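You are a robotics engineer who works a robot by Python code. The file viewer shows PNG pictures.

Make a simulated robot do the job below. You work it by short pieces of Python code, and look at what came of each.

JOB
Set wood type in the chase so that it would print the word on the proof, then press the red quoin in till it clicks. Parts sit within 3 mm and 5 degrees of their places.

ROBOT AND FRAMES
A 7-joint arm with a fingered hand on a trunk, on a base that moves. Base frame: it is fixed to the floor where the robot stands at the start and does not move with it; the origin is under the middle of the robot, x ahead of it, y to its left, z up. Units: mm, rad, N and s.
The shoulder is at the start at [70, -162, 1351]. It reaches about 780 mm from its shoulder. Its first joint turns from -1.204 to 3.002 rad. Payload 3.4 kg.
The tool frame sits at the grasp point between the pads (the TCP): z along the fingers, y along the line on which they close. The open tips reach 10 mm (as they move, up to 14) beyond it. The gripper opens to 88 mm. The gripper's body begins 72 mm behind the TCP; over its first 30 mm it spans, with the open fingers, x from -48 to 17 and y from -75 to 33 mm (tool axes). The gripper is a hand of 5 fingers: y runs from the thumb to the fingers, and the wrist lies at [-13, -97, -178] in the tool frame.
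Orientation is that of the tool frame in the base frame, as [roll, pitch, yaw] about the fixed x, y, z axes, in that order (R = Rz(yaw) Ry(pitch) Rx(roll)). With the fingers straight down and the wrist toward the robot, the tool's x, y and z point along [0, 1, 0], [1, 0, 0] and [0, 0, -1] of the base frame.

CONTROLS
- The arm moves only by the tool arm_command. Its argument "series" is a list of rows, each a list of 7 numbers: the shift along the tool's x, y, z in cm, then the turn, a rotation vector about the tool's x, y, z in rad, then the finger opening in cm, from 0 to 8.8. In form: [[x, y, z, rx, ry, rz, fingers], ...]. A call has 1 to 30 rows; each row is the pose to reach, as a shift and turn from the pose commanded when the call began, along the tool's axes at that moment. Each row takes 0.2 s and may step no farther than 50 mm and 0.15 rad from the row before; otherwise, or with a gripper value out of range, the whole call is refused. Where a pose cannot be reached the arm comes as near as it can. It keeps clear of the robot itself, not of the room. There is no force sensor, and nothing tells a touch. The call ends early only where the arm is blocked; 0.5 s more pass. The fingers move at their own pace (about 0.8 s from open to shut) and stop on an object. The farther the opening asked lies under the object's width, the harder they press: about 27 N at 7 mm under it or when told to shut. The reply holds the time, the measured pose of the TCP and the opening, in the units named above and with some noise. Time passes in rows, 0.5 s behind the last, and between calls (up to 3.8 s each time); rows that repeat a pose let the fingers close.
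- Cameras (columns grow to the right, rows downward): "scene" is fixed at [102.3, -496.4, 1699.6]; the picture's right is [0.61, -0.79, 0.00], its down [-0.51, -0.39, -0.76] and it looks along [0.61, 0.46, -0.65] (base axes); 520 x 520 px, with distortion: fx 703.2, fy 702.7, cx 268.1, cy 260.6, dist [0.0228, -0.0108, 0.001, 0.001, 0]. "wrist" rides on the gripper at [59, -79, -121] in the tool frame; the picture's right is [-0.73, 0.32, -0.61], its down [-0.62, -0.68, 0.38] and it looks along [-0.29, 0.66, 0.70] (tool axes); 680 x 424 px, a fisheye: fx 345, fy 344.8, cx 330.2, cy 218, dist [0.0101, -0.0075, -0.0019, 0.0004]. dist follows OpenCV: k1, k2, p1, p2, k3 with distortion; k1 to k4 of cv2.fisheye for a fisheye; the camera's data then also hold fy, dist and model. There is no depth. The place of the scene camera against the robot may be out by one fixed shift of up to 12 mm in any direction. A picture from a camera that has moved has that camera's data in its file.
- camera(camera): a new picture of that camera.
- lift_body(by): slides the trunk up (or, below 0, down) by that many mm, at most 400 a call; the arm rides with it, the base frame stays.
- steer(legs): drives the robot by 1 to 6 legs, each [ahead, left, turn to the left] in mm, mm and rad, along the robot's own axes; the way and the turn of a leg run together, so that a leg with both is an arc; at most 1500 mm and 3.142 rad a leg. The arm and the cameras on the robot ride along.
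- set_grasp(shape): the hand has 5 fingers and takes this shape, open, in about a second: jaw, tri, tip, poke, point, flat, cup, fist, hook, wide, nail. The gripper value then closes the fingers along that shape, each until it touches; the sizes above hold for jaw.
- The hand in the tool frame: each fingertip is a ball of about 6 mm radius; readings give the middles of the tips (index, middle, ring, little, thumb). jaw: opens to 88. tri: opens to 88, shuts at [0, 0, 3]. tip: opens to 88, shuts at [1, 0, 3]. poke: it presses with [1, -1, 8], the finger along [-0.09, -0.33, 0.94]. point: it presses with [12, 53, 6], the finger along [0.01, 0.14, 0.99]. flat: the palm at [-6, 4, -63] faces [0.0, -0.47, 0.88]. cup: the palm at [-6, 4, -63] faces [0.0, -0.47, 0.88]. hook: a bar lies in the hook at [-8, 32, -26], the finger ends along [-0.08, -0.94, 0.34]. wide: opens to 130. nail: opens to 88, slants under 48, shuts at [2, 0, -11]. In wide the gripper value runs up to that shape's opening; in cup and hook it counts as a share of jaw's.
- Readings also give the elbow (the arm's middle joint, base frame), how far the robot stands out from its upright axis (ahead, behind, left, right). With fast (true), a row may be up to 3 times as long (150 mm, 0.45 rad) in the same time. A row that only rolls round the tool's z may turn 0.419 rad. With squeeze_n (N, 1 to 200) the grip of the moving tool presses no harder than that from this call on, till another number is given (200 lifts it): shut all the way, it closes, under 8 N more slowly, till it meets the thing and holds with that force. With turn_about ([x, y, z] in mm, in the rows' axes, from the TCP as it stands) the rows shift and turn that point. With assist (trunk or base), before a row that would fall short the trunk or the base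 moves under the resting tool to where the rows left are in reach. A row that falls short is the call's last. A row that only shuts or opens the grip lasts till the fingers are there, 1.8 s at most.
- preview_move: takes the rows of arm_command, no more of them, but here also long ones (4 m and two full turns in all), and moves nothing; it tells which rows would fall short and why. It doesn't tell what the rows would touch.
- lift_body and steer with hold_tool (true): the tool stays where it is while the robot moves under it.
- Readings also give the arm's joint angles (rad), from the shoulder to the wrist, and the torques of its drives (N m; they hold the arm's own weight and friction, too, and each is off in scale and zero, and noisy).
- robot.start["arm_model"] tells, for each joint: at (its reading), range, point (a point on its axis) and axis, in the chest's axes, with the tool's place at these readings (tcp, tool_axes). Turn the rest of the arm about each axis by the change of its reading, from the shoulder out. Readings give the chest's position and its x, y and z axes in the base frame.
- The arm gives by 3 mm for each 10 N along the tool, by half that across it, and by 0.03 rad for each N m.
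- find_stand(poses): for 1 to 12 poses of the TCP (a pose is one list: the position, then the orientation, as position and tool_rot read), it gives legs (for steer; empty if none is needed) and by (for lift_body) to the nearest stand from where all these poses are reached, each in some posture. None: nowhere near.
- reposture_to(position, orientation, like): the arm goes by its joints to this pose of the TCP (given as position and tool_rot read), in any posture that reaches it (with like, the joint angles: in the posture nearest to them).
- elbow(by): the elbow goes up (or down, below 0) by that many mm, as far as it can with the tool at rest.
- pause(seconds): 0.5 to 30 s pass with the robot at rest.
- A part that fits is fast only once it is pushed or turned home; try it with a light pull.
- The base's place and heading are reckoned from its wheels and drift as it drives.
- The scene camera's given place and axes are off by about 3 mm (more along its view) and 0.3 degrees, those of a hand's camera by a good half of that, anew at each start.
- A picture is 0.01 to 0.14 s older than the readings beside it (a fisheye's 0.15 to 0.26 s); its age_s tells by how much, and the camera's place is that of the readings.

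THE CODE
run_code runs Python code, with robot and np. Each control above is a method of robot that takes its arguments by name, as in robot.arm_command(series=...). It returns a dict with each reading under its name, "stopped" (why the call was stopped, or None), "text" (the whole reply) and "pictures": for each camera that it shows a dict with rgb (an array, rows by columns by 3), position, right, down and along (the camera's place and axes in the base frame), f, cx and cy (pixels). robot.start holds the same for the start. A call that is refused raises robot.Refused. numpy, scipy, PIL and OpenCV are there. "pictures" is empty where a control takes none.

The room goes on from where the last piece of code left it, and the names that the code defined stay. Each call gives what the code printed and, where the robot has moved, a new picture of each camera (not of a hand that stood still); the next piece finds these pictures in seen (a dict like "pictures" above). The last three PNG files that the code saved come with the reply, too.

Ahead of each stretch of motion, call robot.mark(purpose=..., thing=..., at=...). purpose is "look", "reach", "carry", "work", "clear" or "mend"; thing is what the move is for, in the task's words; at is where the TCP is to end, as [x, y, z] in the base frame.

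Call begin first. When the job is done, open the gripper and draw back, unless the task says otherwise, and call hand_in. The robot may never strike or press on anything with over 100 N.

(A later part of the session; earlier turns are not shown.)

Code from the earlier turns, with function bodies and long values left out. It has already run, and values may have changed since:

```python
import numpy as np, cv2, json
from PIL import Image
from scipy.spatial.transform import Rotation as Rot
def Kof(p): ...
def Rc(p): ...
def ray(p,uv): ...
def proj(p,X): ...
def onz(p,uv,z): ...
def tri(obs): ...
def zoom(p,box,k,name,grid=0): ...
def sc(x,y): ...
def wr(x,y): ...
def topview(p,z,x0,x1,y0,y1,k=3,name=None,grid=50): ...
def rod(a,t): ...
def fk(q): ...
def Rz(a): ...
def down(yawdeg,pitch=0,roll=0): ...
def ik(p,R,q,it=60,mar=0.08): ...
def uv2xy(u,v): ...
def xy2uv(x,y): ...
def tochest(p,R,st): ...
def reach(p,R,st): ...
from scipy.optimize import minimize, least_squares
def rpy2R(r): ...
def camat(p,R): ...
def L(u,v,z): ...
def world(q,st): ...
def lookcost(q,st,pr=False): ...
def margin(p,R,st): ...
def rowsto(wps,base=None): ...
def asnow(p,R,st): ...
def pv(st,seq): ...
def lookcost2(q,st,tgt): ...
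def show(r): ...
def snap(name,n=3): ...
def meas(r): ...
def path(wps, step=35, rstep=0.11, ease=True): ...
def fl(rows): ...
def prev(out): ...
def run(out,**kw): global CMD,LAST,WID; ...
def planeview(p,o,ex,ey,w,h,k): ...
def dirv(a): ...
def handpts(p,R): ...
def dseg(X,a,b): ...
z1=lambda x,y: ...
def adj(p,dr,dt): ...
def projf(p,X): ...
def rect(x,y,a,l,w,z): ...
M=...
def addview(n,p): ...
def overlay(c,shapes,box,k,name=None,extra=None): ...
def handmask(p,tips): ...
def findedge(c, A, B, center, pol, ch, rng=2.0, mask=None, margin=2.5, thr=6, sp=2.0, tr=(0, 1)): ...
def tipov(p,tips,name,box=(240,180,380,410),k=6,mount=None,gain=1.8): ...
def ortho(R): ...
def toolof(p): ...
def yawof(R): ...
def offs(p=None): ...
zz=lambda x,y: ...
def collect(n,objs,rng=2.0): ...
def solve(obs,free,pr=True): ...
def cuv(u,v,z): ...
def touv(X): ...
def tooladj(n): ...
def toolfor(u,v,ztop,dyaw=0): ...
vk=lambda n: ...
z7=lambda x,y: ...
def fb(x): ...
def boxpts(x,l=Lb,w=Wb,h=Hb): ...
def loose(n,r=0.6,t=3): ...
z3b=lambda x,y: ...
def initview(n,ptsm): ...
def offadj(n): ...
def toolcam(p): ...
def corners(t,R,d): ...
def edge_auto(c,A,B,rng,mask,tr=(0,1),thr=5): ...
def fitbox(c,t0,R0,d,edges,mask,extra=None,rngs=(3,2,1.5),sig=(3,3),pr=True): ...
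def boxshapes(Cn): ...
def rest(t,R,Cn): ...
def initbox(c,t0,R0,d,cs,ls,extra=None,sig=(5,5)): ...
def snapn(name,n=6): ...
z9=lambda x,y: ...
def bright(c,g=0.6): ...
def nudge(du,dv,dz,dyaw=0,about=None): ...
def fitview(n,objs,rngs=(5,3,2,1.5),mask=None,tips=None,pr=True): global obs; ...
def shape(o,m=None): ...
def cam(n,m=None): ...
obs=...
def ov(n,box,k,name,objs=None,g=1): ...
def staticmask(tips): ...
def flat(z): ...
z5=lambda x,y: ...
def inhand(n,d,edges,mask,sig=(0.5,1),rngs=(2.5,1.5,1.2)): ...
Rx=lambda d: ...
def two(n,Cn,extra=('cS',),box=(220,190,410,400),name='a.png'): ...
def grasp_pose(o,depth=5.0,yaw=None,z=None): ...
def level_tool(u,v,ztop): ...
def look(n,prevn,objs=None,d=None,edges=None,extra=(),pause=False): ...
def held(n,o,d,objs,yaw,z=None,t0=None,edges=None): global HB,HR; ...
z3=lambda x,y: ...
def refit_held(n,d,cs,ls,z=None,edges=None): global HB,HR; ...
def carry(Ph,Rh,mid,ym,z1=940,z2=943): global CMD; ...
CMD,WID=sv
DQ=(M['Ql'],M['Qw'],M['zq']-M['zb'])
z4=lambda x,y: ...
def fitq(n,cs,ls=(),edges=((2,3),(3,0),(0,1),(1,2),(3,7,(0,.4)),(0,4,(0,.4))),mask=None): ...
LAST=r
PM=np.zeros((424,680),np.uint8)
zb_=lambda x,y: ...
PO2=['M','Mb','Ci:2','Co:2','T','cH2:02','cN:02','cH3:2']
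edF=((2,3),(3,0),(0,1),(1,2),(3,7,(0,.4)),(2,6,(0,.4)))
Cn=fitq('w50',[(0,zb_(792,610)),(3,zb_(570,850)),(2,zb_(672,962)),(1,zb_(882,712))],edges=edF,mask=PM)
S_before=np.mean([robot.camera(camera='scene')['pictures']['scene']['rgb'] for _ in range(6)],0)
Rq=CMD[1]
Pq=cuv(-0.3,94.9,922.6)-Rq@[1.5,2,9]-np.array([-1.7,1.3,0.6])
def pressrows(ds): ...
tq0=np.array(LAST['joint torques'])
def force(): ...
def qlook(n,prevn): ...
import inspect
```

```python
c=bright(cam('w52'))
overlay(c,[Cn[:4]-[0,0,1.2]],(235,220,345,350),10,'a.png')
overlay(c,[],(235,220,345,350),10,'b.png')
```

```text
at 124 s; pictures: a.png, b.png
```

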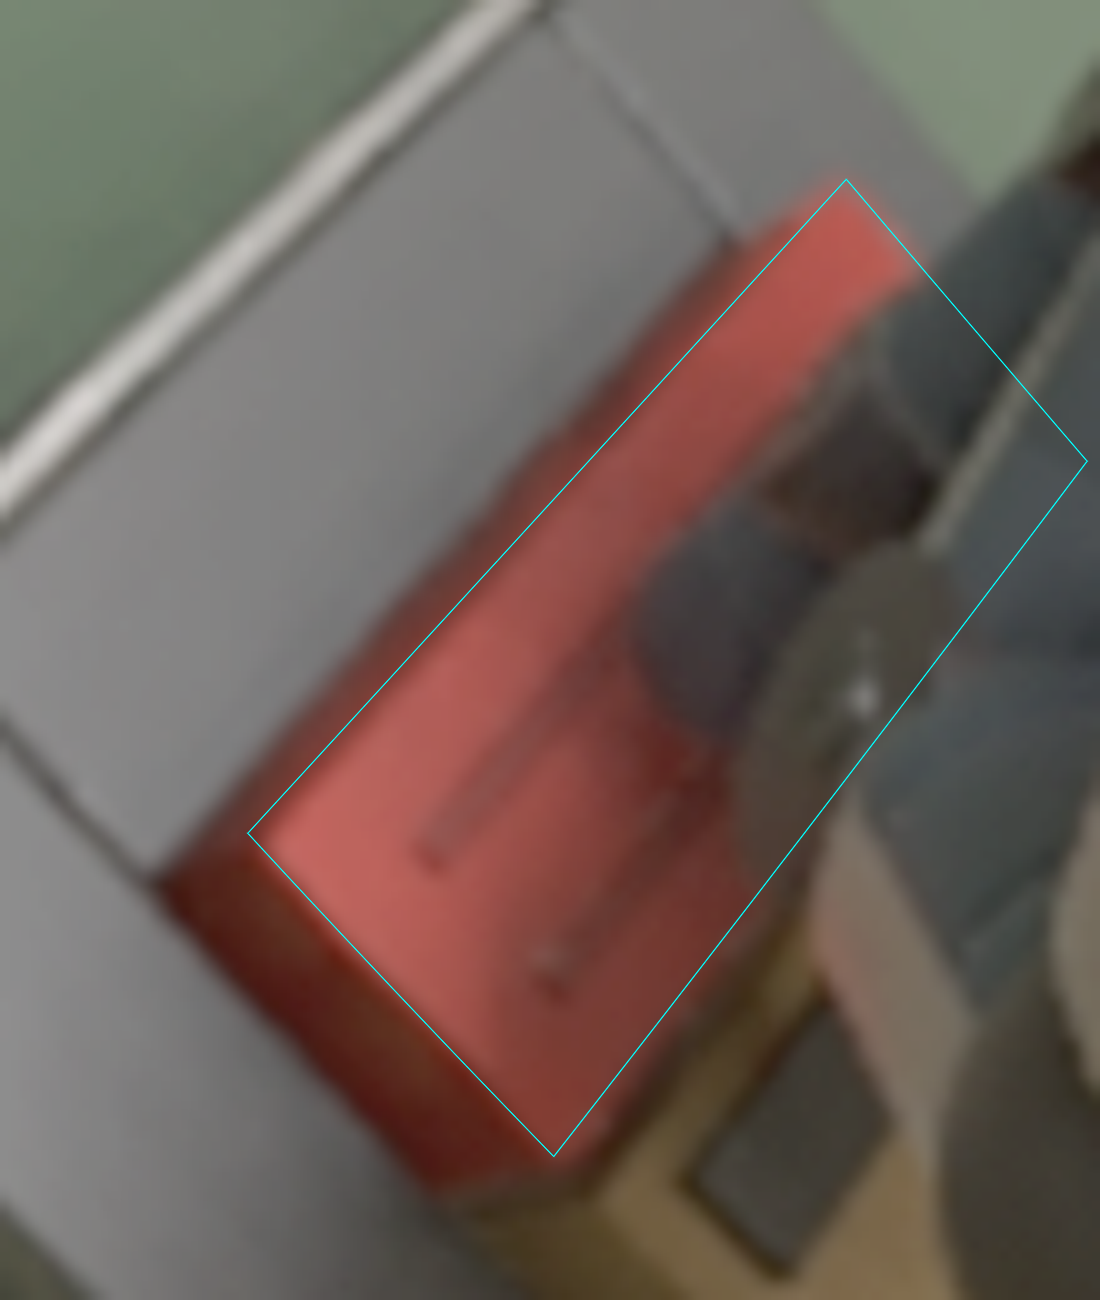

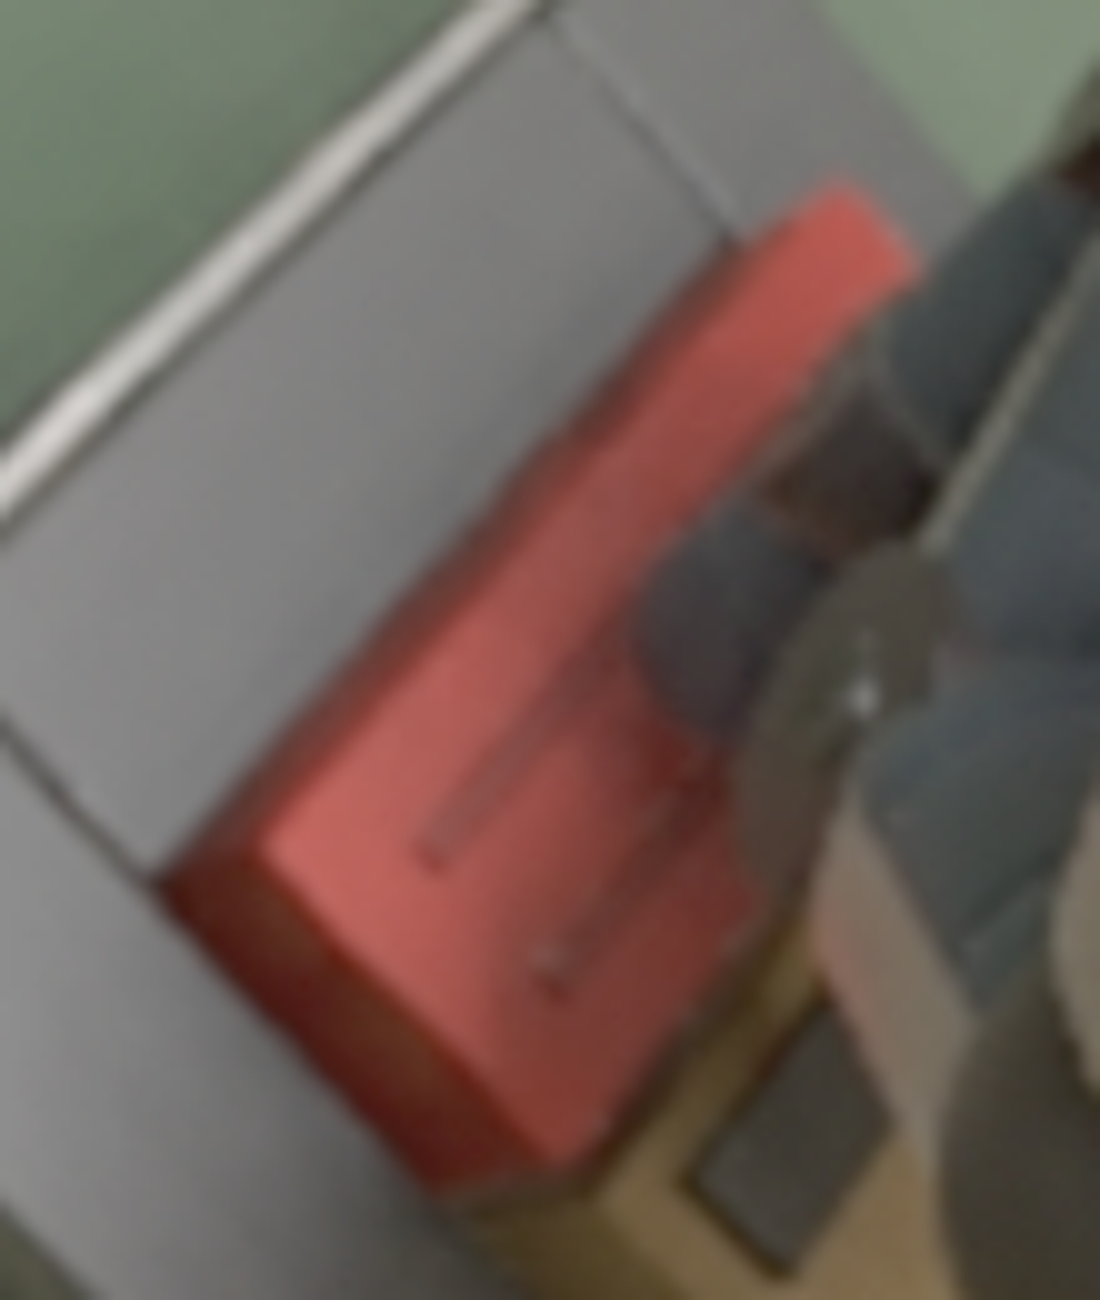

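```python
Cpre=Cn.copy()
tq=Cpre.mean(0)
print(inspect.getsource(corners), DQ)
def qfit2(n,edges=((3,0),(2,3),(0,1,(0,.3)),(1,2,(.75,1)))):
    c=bright(cam(n))
    ex=(Cpre[0]-Cpre[3]); ex/=np.linalg.norm(ex)
    x=np.array([0,0,-1.0])
    Rc=Rz(np.radians(M['Ca']))
    for rg in (1.5,1.2,1.0):
        C=Cpre+Rc@x; ob=[]
        for e in edges:
            b=edge_auto(c,C[e[0]],C[e[1]],rg,np.zeros_like(PM) if False else PM,tr=e[2] if len(e)>2 else (0,1))
            if b: ob.append((e[0],e[1])+b[1:])
        def f(x):
            C=Cpre+Rc@x; res=[x[:2]/0.5]
            for i,j,tt,U,N,pol in ob:
                e=((projf(c,C[i]+tt[:,None]*(C[j]-C[i]))-U)*N).sum(1)-pol*M['bw']
                res.append(e/0.3/np.sqrt(max(1,len(tt)/3)))
            return np.concatenate(res)
        r=least_squares(f,x); x=r.x
    print(n,'du,dv,dz',x.round(2),'sd',np.sqrt(np.diag(np.linalg.inv(r.jac.T@r.jac))).round(2),[(o[0],o[1],len(o[2])) for o in ob])
for n in ('w50','w51','w52'):
    try: qfit2(n)
    except Exception as e: print(n,e)
```

```text
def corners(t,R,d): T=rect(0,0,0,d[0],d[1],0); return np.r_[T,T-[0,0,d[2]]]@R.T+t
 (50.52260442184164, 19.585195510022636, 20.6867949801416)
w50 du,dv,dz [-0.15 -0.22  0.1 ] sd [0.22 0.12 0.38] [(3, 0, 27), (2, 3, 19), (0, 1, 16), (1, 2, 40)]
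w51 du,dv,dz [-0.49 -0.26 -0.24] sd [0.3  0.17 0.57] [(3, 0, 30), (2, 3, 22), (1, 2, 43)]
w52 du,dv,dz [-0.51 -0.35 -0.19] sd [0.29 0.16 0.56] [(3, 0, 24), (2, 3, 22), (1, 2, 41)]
at 124 s; pictures: none, as the robot has not moved
```

```python
run(pressrows([-15.5,-17.5,-17.5]))
print(force(), offs(), LAST['fingertips'][0])
qlook('w53','w52')
qfit2('w53')
overlay(bright(cam('w53')),[Cpre[:4]-[0,0,1.2]],(235,220,345,350),10,'b.png')
```

```text
stopped None | pos [565.5  81.3 928.8] err [ 2.   1.2 15.3] roterr [ 0.54 -1.   -0.11] width 0.0 q [1.164, 0.768, -2.204, 2.018, 0.154, -1.318, 2.243] chest z 1379.0 t 124.8
[ 5.6 -7.9 43.9] (array([ 1.99193451, -0.1739754 , 14.41342031]), array([ 0.49623256, -0.99218179, -0.34339661])) [1.7, -1.8, 2.1]
offset [ 0.96  0.88 15.31] [ 0.68 -0.79 -0.13]
tool z 928.81
w53 du,dv,dz [-0.41 -0.25 -0.39] sd [0.3  0.16 0.56] [(3, 0, 27), (2, 3, 22), (1, 2, 42)]
at 125 s; pictures: scene, wrist, a.png, b.png
```

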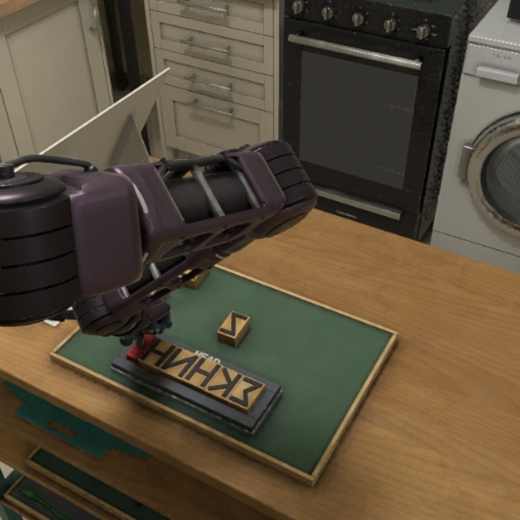

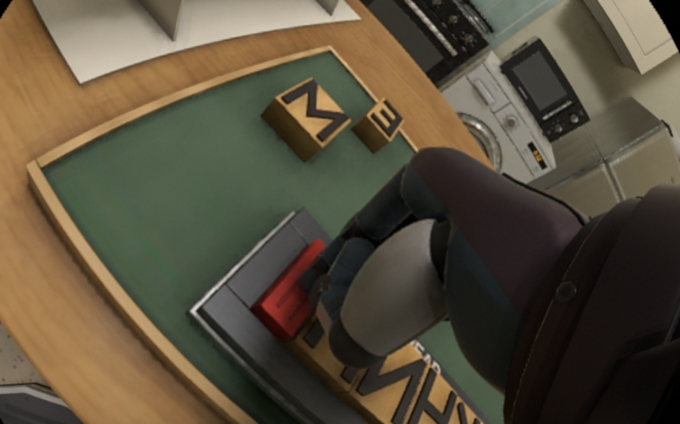

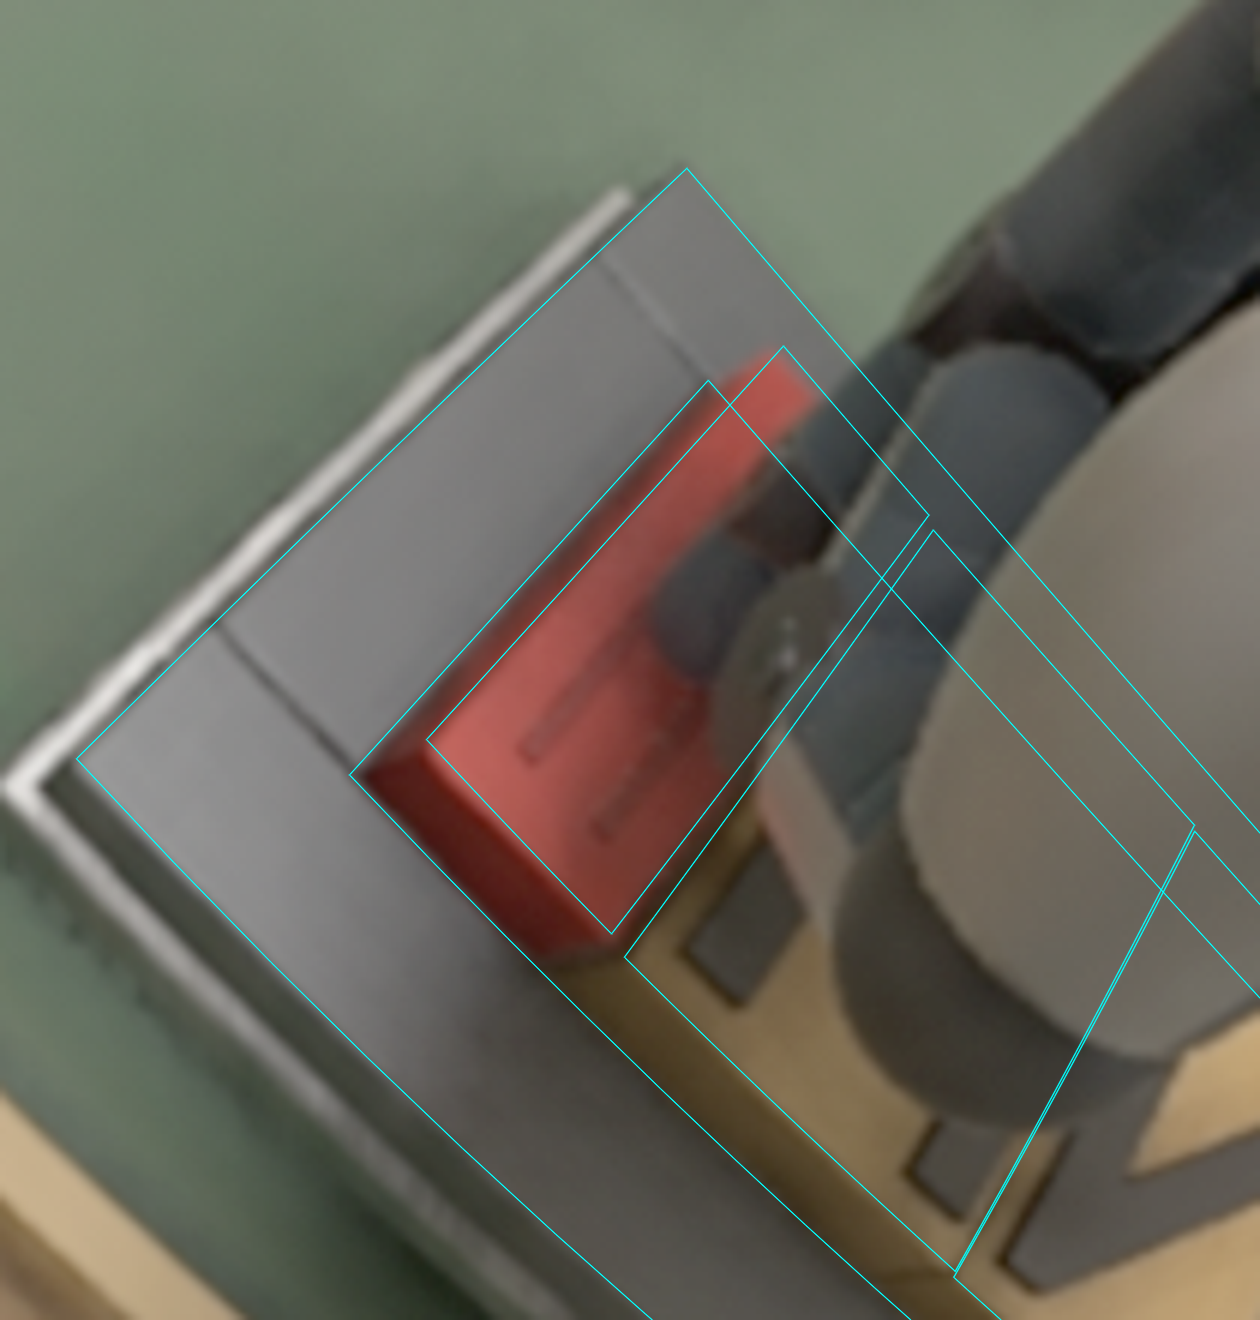

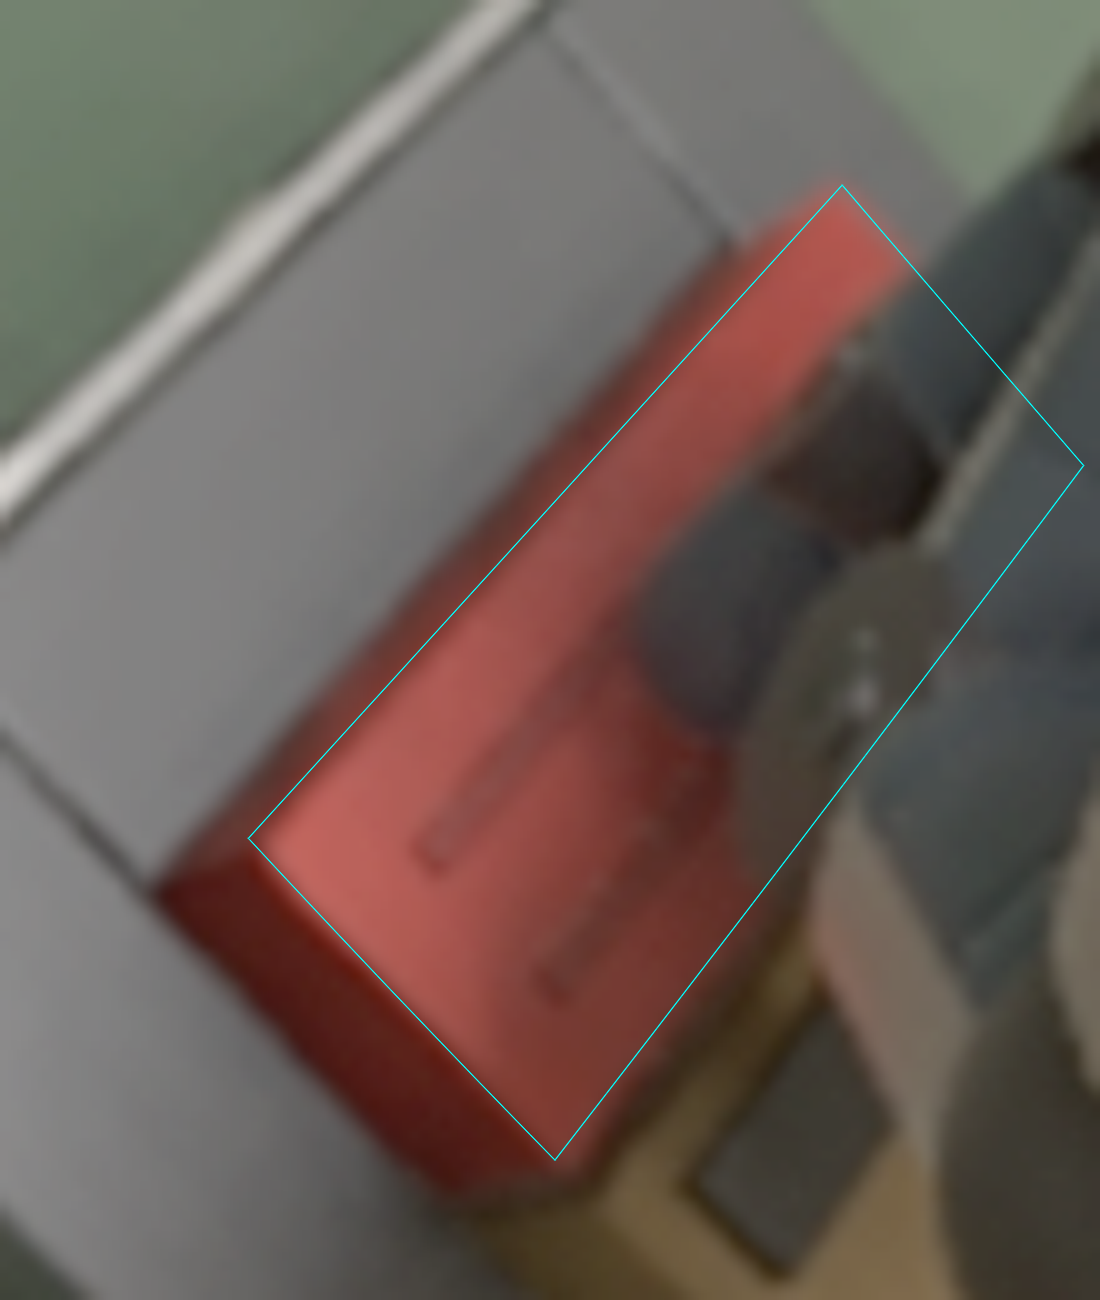

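```python
robot.mark(purpose='clear',thing='red quoin',at=(Pq+[0,0,21]).tolist())
run(pressrows([-7,6,17,21,21]))
print(force(), offs(), LAST['fingertips'][0])
for i in range(6): pass
qlook('w54','w50')
qfit2('w54')
overlay(bright(cam('w54')),[Cpre[:4]],(235,220,365,360),9,'b.png')
overlay(bright(cam('w50')),[Cpre[:4]],(235,220,365,360),9,'c.png')
```

```text
stopped None | pos [563.5  80.3 951.3] err [-0.   0.2 -0.7] roterr [-0.29 -0.2   0.07] width 0.0 q [1.22, 0.801, -2.203, 2.107, 0.204, -1.356, 2.21] chest z 1380.3 t 126.0
[ 0.3 -0.1 -0.1] (array([-0.25185924,  1.39792707,  1.02542004]), array([-0.32180189, -0.15947164, -0.10082698])) [1.8, 0.6, 2.2]
offset [-1.11  0.68 -1.14] [-0.51 -0.04 -0.03]
tool z 950.86
w54 du,dv,dz [-0.33 -0.04 -0.27] sd [0.22 0.11 0.37] [(3, 0, 27), (2, 3, 19), (0, 1, 16), (1, 2, 40)]
at 126 s; pictures: scene, wrist, a.png, b.png, c.png
```

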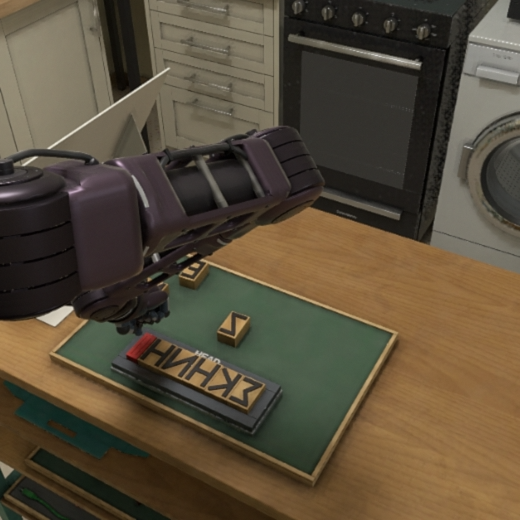

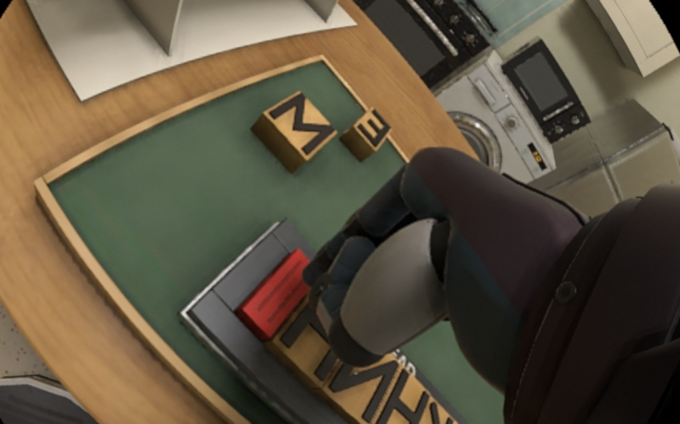

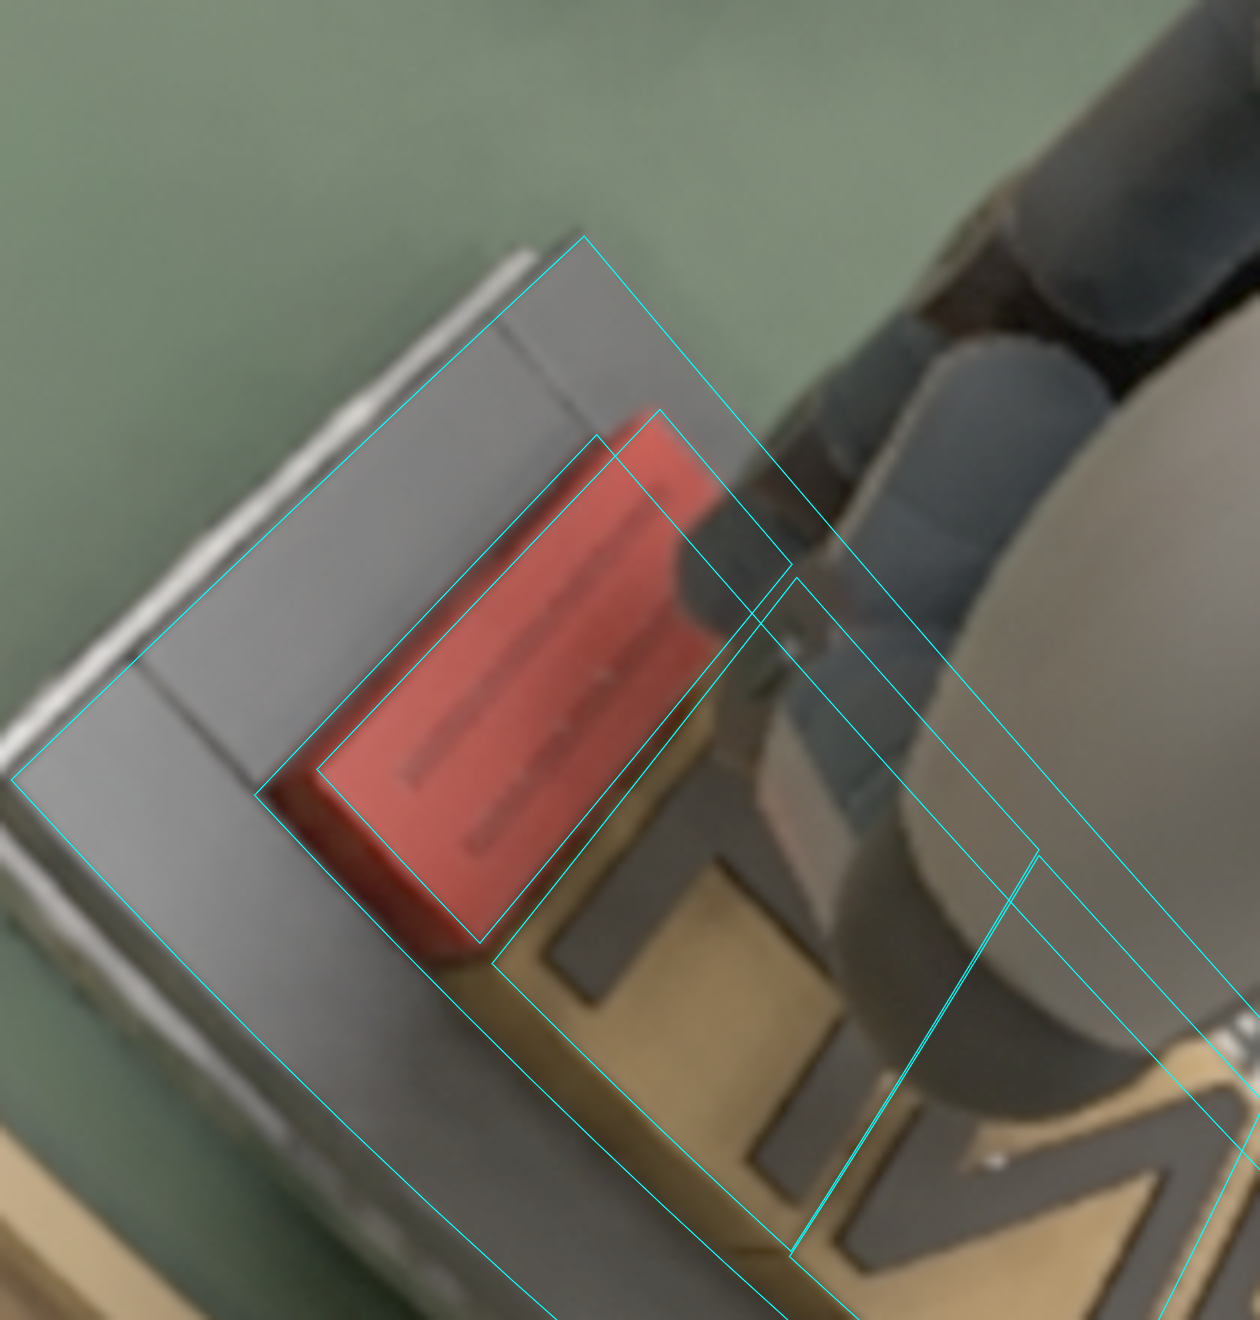

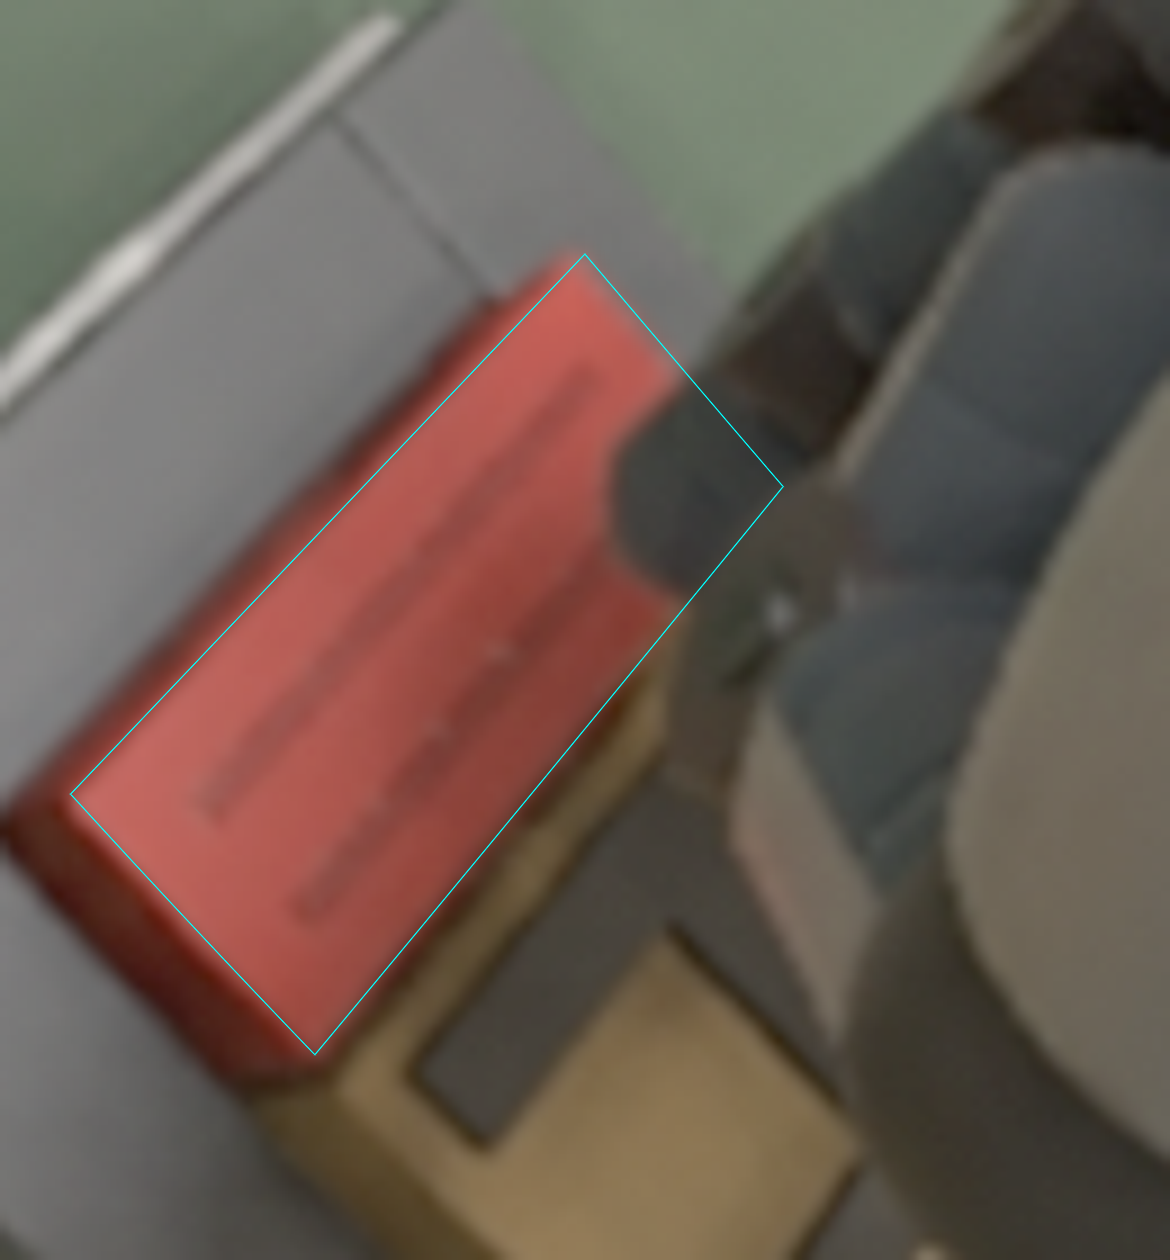

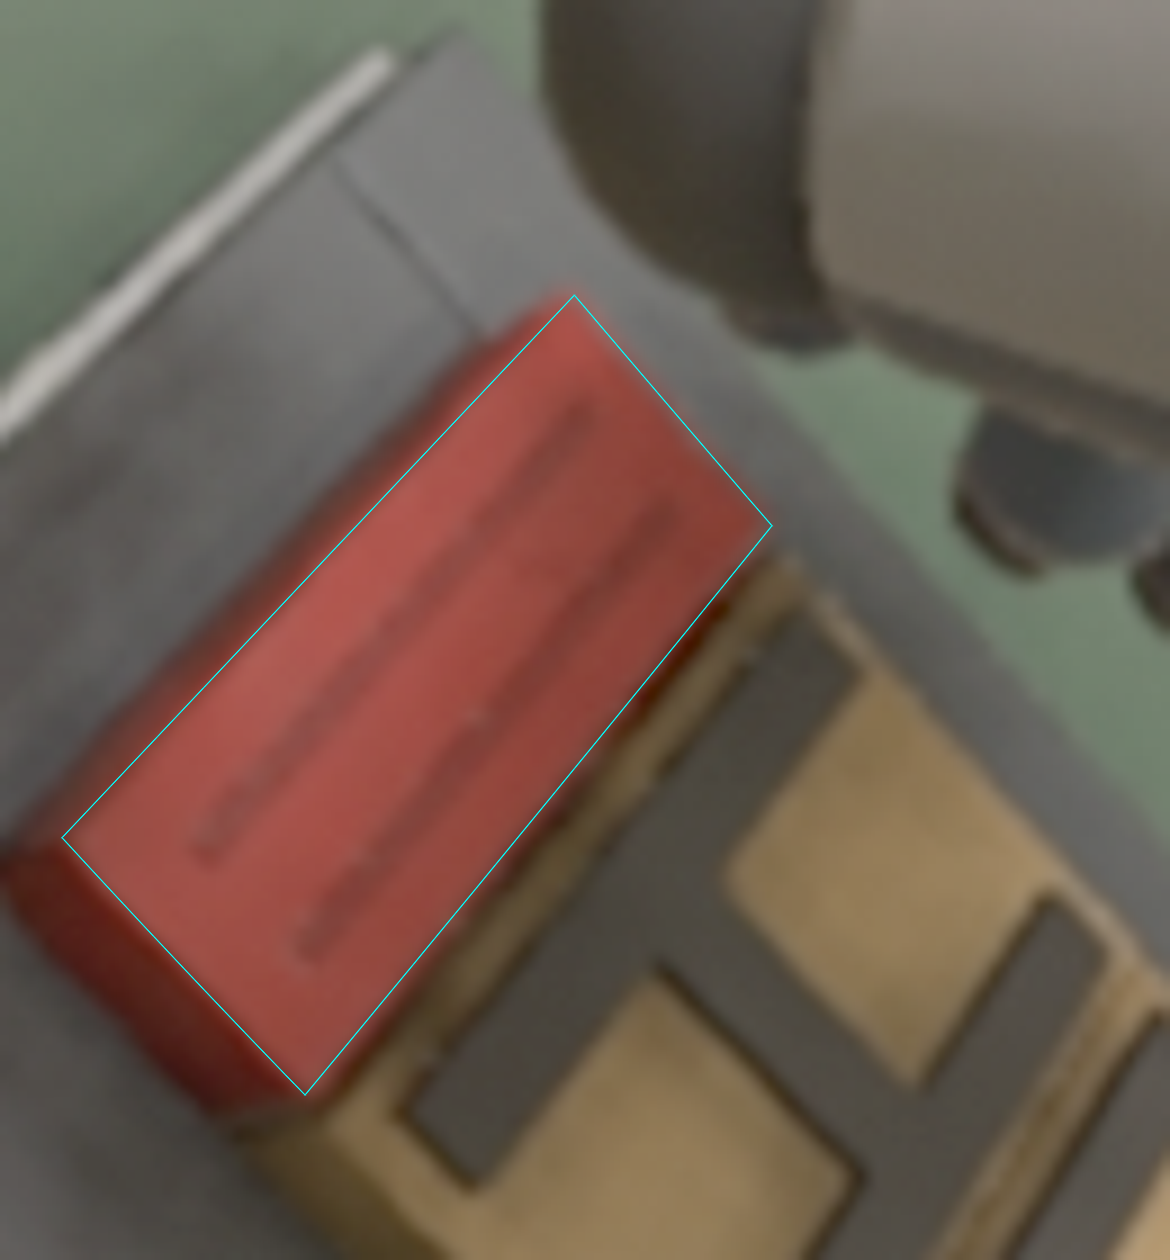

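```python
S_after=np.mean([robot.camera(camera='scene')['pictures']['scene']['rgb'].astype(float) for _ in range(12)],0)
box=(110,320,190,385)
def crop(a,k=12): 
    a=np.clip(np.asarray(a,float)*1.4,0,255).astype(np.uint8)
    return cv2.resize(a[box[1]:box[3],box[0]:box[2]],None,fx=k,fy=k,interpolation=cv2.INTER_CUBIC)
Image.fromarray(np.vstack([crop(S_before),crop(S_after)])).save('a.png')
def redc(a):
    a=np.asarray(a,float)[box[1]:box[3],box[0]:box[2]]
    w=np.clip((a[...,0]-a[...,1])/(a.sum(2)+1)-0.2,0,0.2)
    yy,xx=np.mgrid[:w.shape[0],:w.shape[1]]
    return (w*xx).sum()/w.sum(),(w*yy).sum()/w.sum(),w.sum()
print(redc(S_before),redc(S_after))
cs=cam('s'); X=Cpre[:4].mean(0); print(proj(cs,np.array([X,X-[0,0,1],X+[1,0,0],X+[0,1,0]])))
A=topview(bright(cam('w50')),922.6,525,600,40,115,k=12,grid=0); B=topview(bright(cam('w54')),922.6,525,600,40,115,k=12,grid=0)
Image.fromarray(np.hstack([A,B])).save('b.png')
C=np.dstack([A.mean(2),B.mean(2),B.mean(2)]).astype(np.uint8); Image.fromarray(C).save('c.png')
```

```text
(np.float64(29.98982886421514), np.float64(27.528330071090778), np.float64(73.26202901961511)) (np.float64(29.87085193426498), np.float64(27.518971700149596), np.float64(67.70397401862182))
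[[140.59527946 344.31662932]
 [140.67949274 344.77225498]
 [141.06439656 343.9142211 ]
 [140.11107076 344.02782917]]
at 126 s; pictures: a.png, b.png, c.png
```

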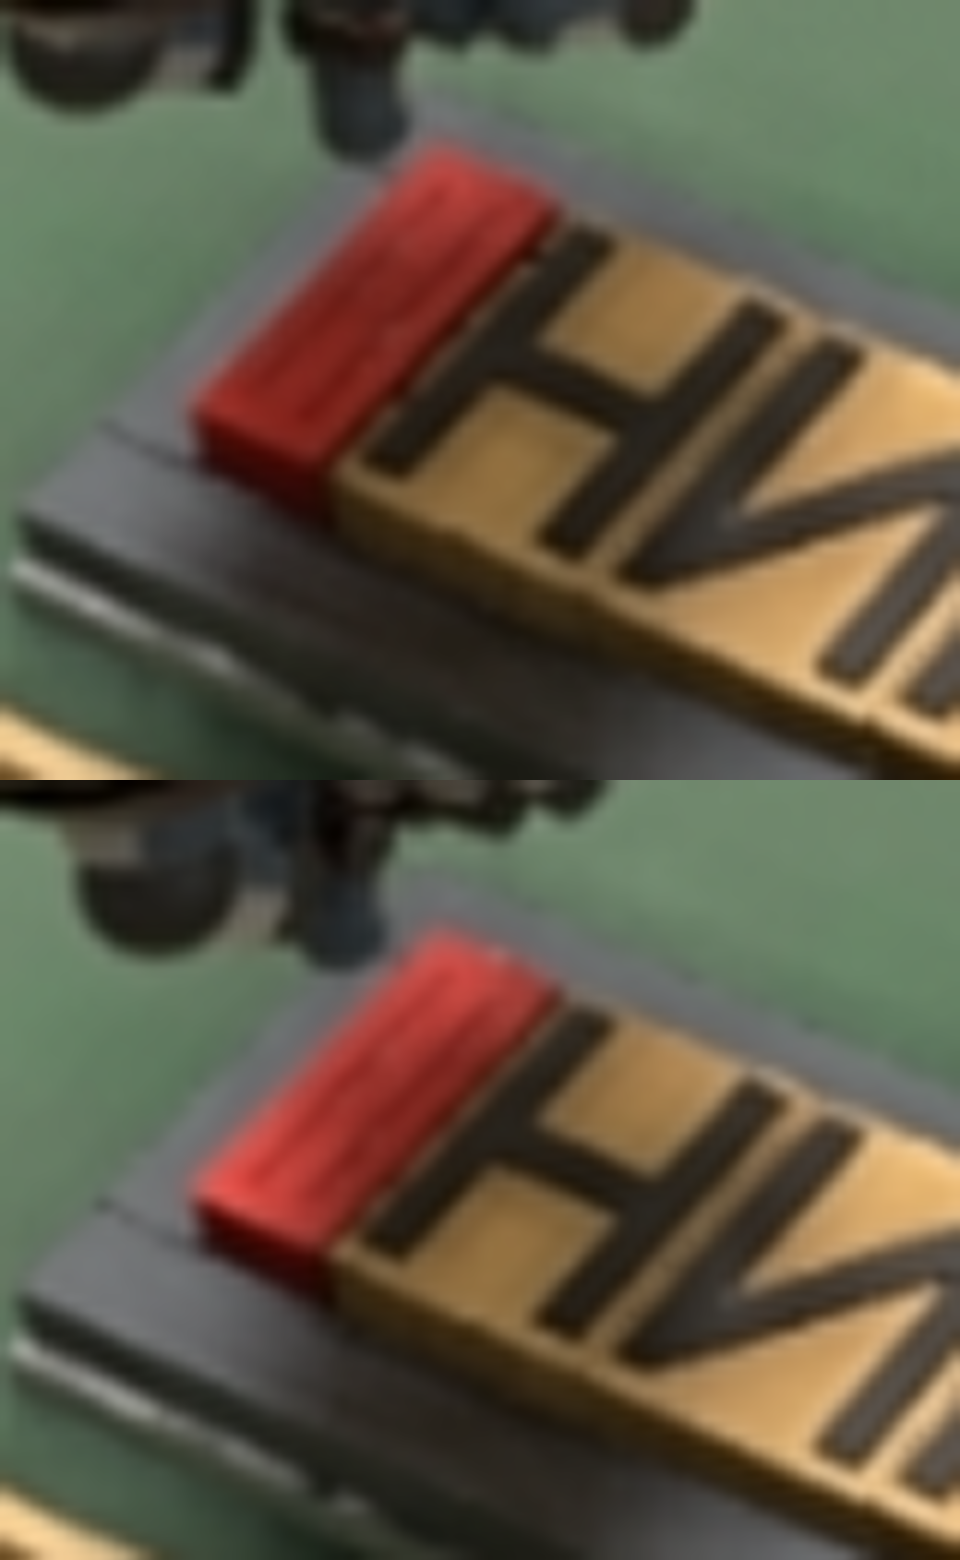

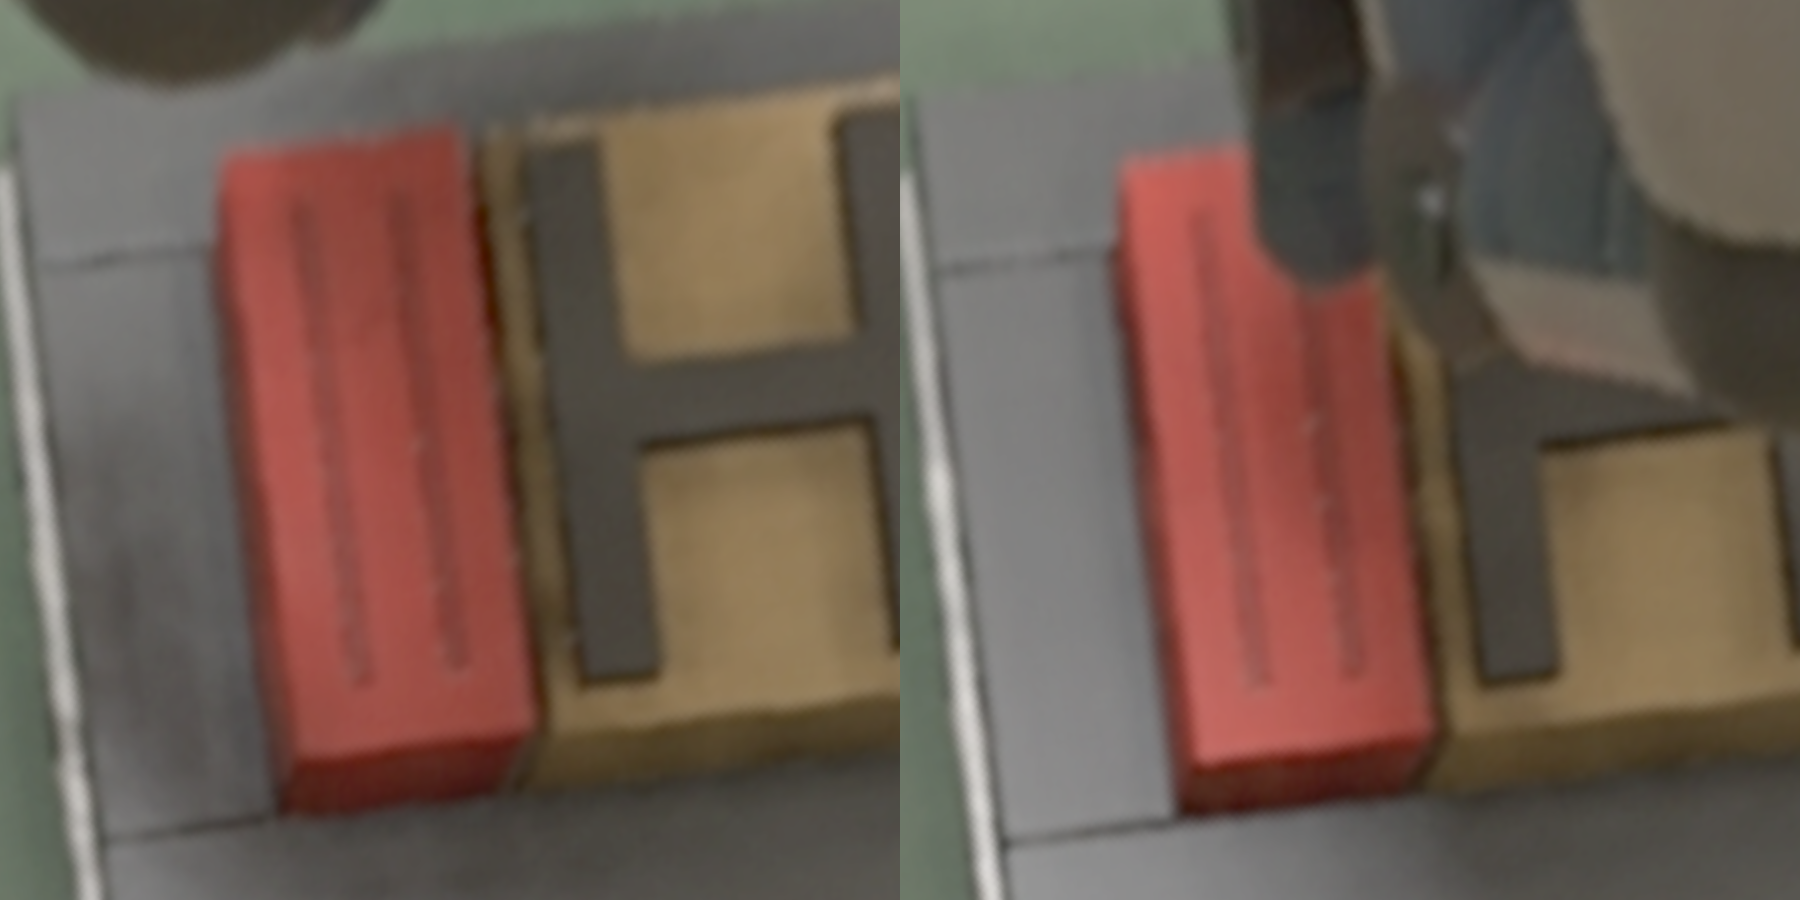

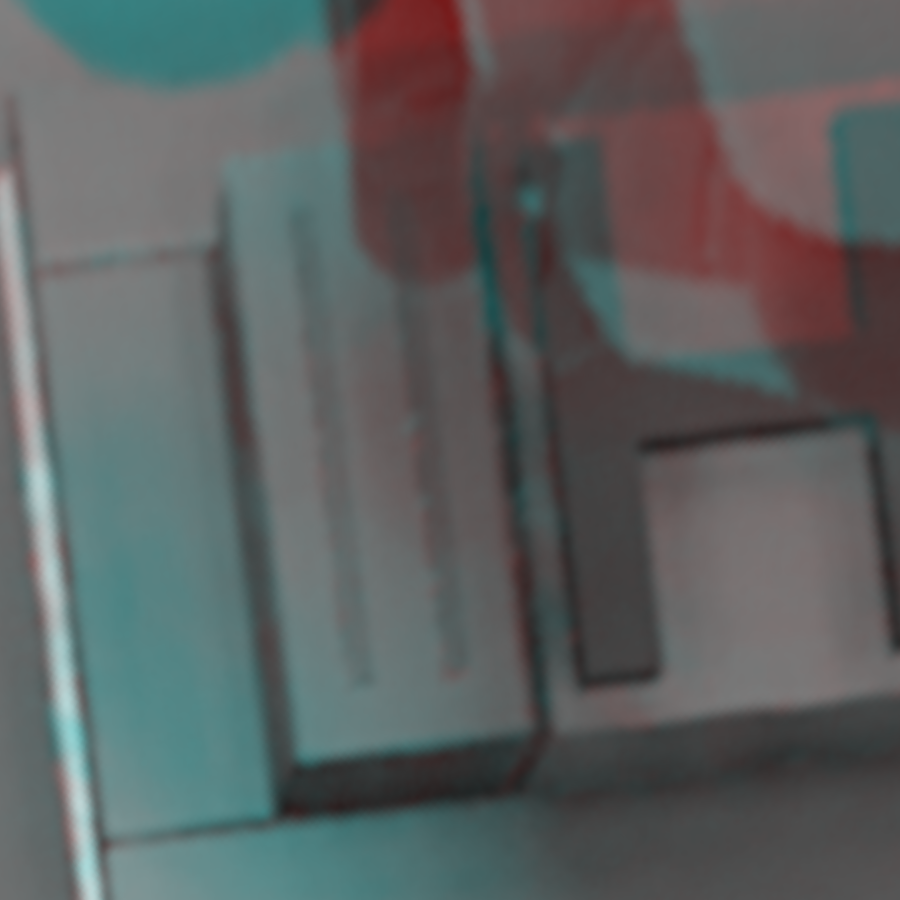

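```python
print(Rot.from_matrix(Rq).as_euler('xyz'), Rot.from_matrix(down(6.86)).as_euler('xyz'), M['Ca'])
print(touv(np.array([564.8,82.6,921.8])), touv(Cpre[:4]).mean(0))
```

```text
[3.14159265 0.         1.91986218] [-3.14159265  0.          1.69052591] 6.859382266058646
[  1.17467353  93.79087082 921.8       ] [-3.41274167e-01  9.48790020e+01  9.22670054e+02]
at 126 s; pictures: none, as the robot has not moved
```

```python
Pc=cuv(1.0,95.0,922.0); Rc_=down(6.86)
robot.mark(purpose='reach',thing='red quoin',at=Pc.tolist())
r=robot.set_grasp(shape='tri'); print(r['width'],r['fingertips'],r['position']); WID=r['width']
rows=path([(Pc+[0,0,18],Rc_,66),(Pc,Rc_,62)],step=14,rstep=0.11)
rows.append(rows[-1])
print(len(rows),prev(rows))
run(rows); print(LAST['fingertips'],force(),offs())
```

```text
79.1 [[5.8, 47.2, 2.8], [-8.5, 44.9, 3.0], [-21.4, -6.1, -47.0], [-30.7, -7.0, -50.6], [-0.6, -48.2, 2.7]] [563.1, 80.6, 952.7]
6 every row is in reach
stopped None | pos [564.1  83.3 920.6] err [-0.4 -0.5 -1.4] roterr [-0.08  0.2   0.03] width 62.8 q [1.265, 0.618, -2.344, 1.974, 0.353, -1.386, 2.532] chest z 1379.3 t 128.7
[[6.5, 35.9, 2.7], [-7.2, 37.9, 2.7], [-21.4, -6.1, -47.0], [-30.2, -7.0, -51.6], [0.4, -38.9, 3.4]] [-0.4  0.5 -0.2] (array([-0.71199575,  1.38424706, -0.50302804]), array([-0.02401286,  0.2841526 , -0.12018917]))
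at 129 s; pictures: scene, wrist
```

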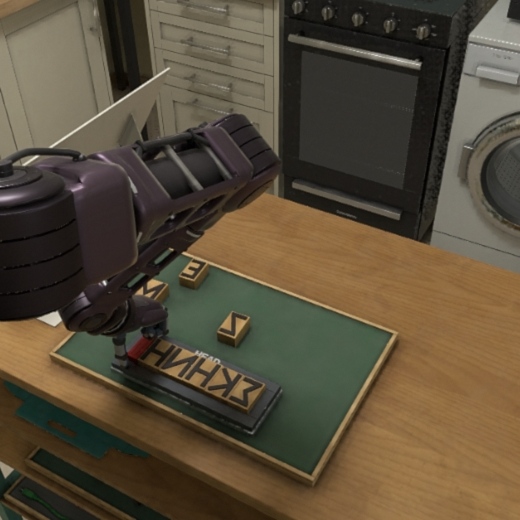

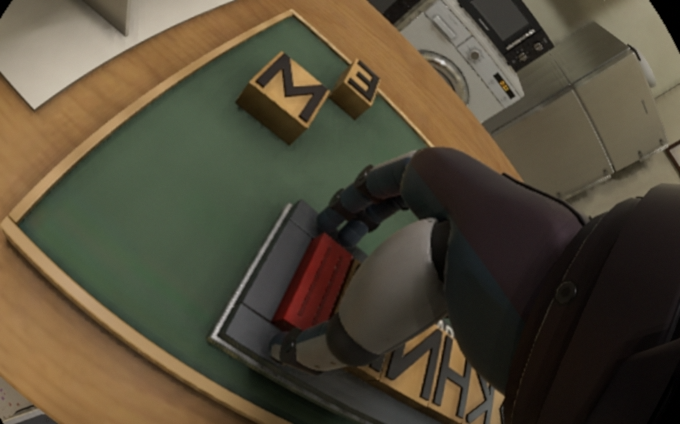

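```python
robot.mark(purpose='work',thing='red quoin',at=(Pc+[0,0,4]).tolist())
run([(Pc,Rc_,0)],squeeze_n=6)
print(LAST['fingertips'],force())
G0=robot.camera(camera='wrist')['pictures']['wrist']
S0=np.mean([robot.camera(camera='scene')['pictures']['scene']['rgb'].astype(float) for _ in range(6)],0)
zoom(bright(G0),(200,170,420,400),5,'a.png')
```

```text
stopped None | pos [563.8  83.4 920.6] err [-0.7 -0.4 -1.4] roterr [-0.08  0.2   0.03] width 43.7 q [1.265, 0.618, -2.344, 1.974, 0.353, -1.386, 2.532] chest z 1379.3 t 130.3
[[8.7, 23.9, 3.1], [-6.4, 29.2, 3.0], [-20.7, -5.9, -50.5], [-30.0, -7.2, -55.1], [0.3, -29.9, 2.6]] [-0.6 -0.6  2.1]
at 130 s; pictures: scene, wrist, a.png
```

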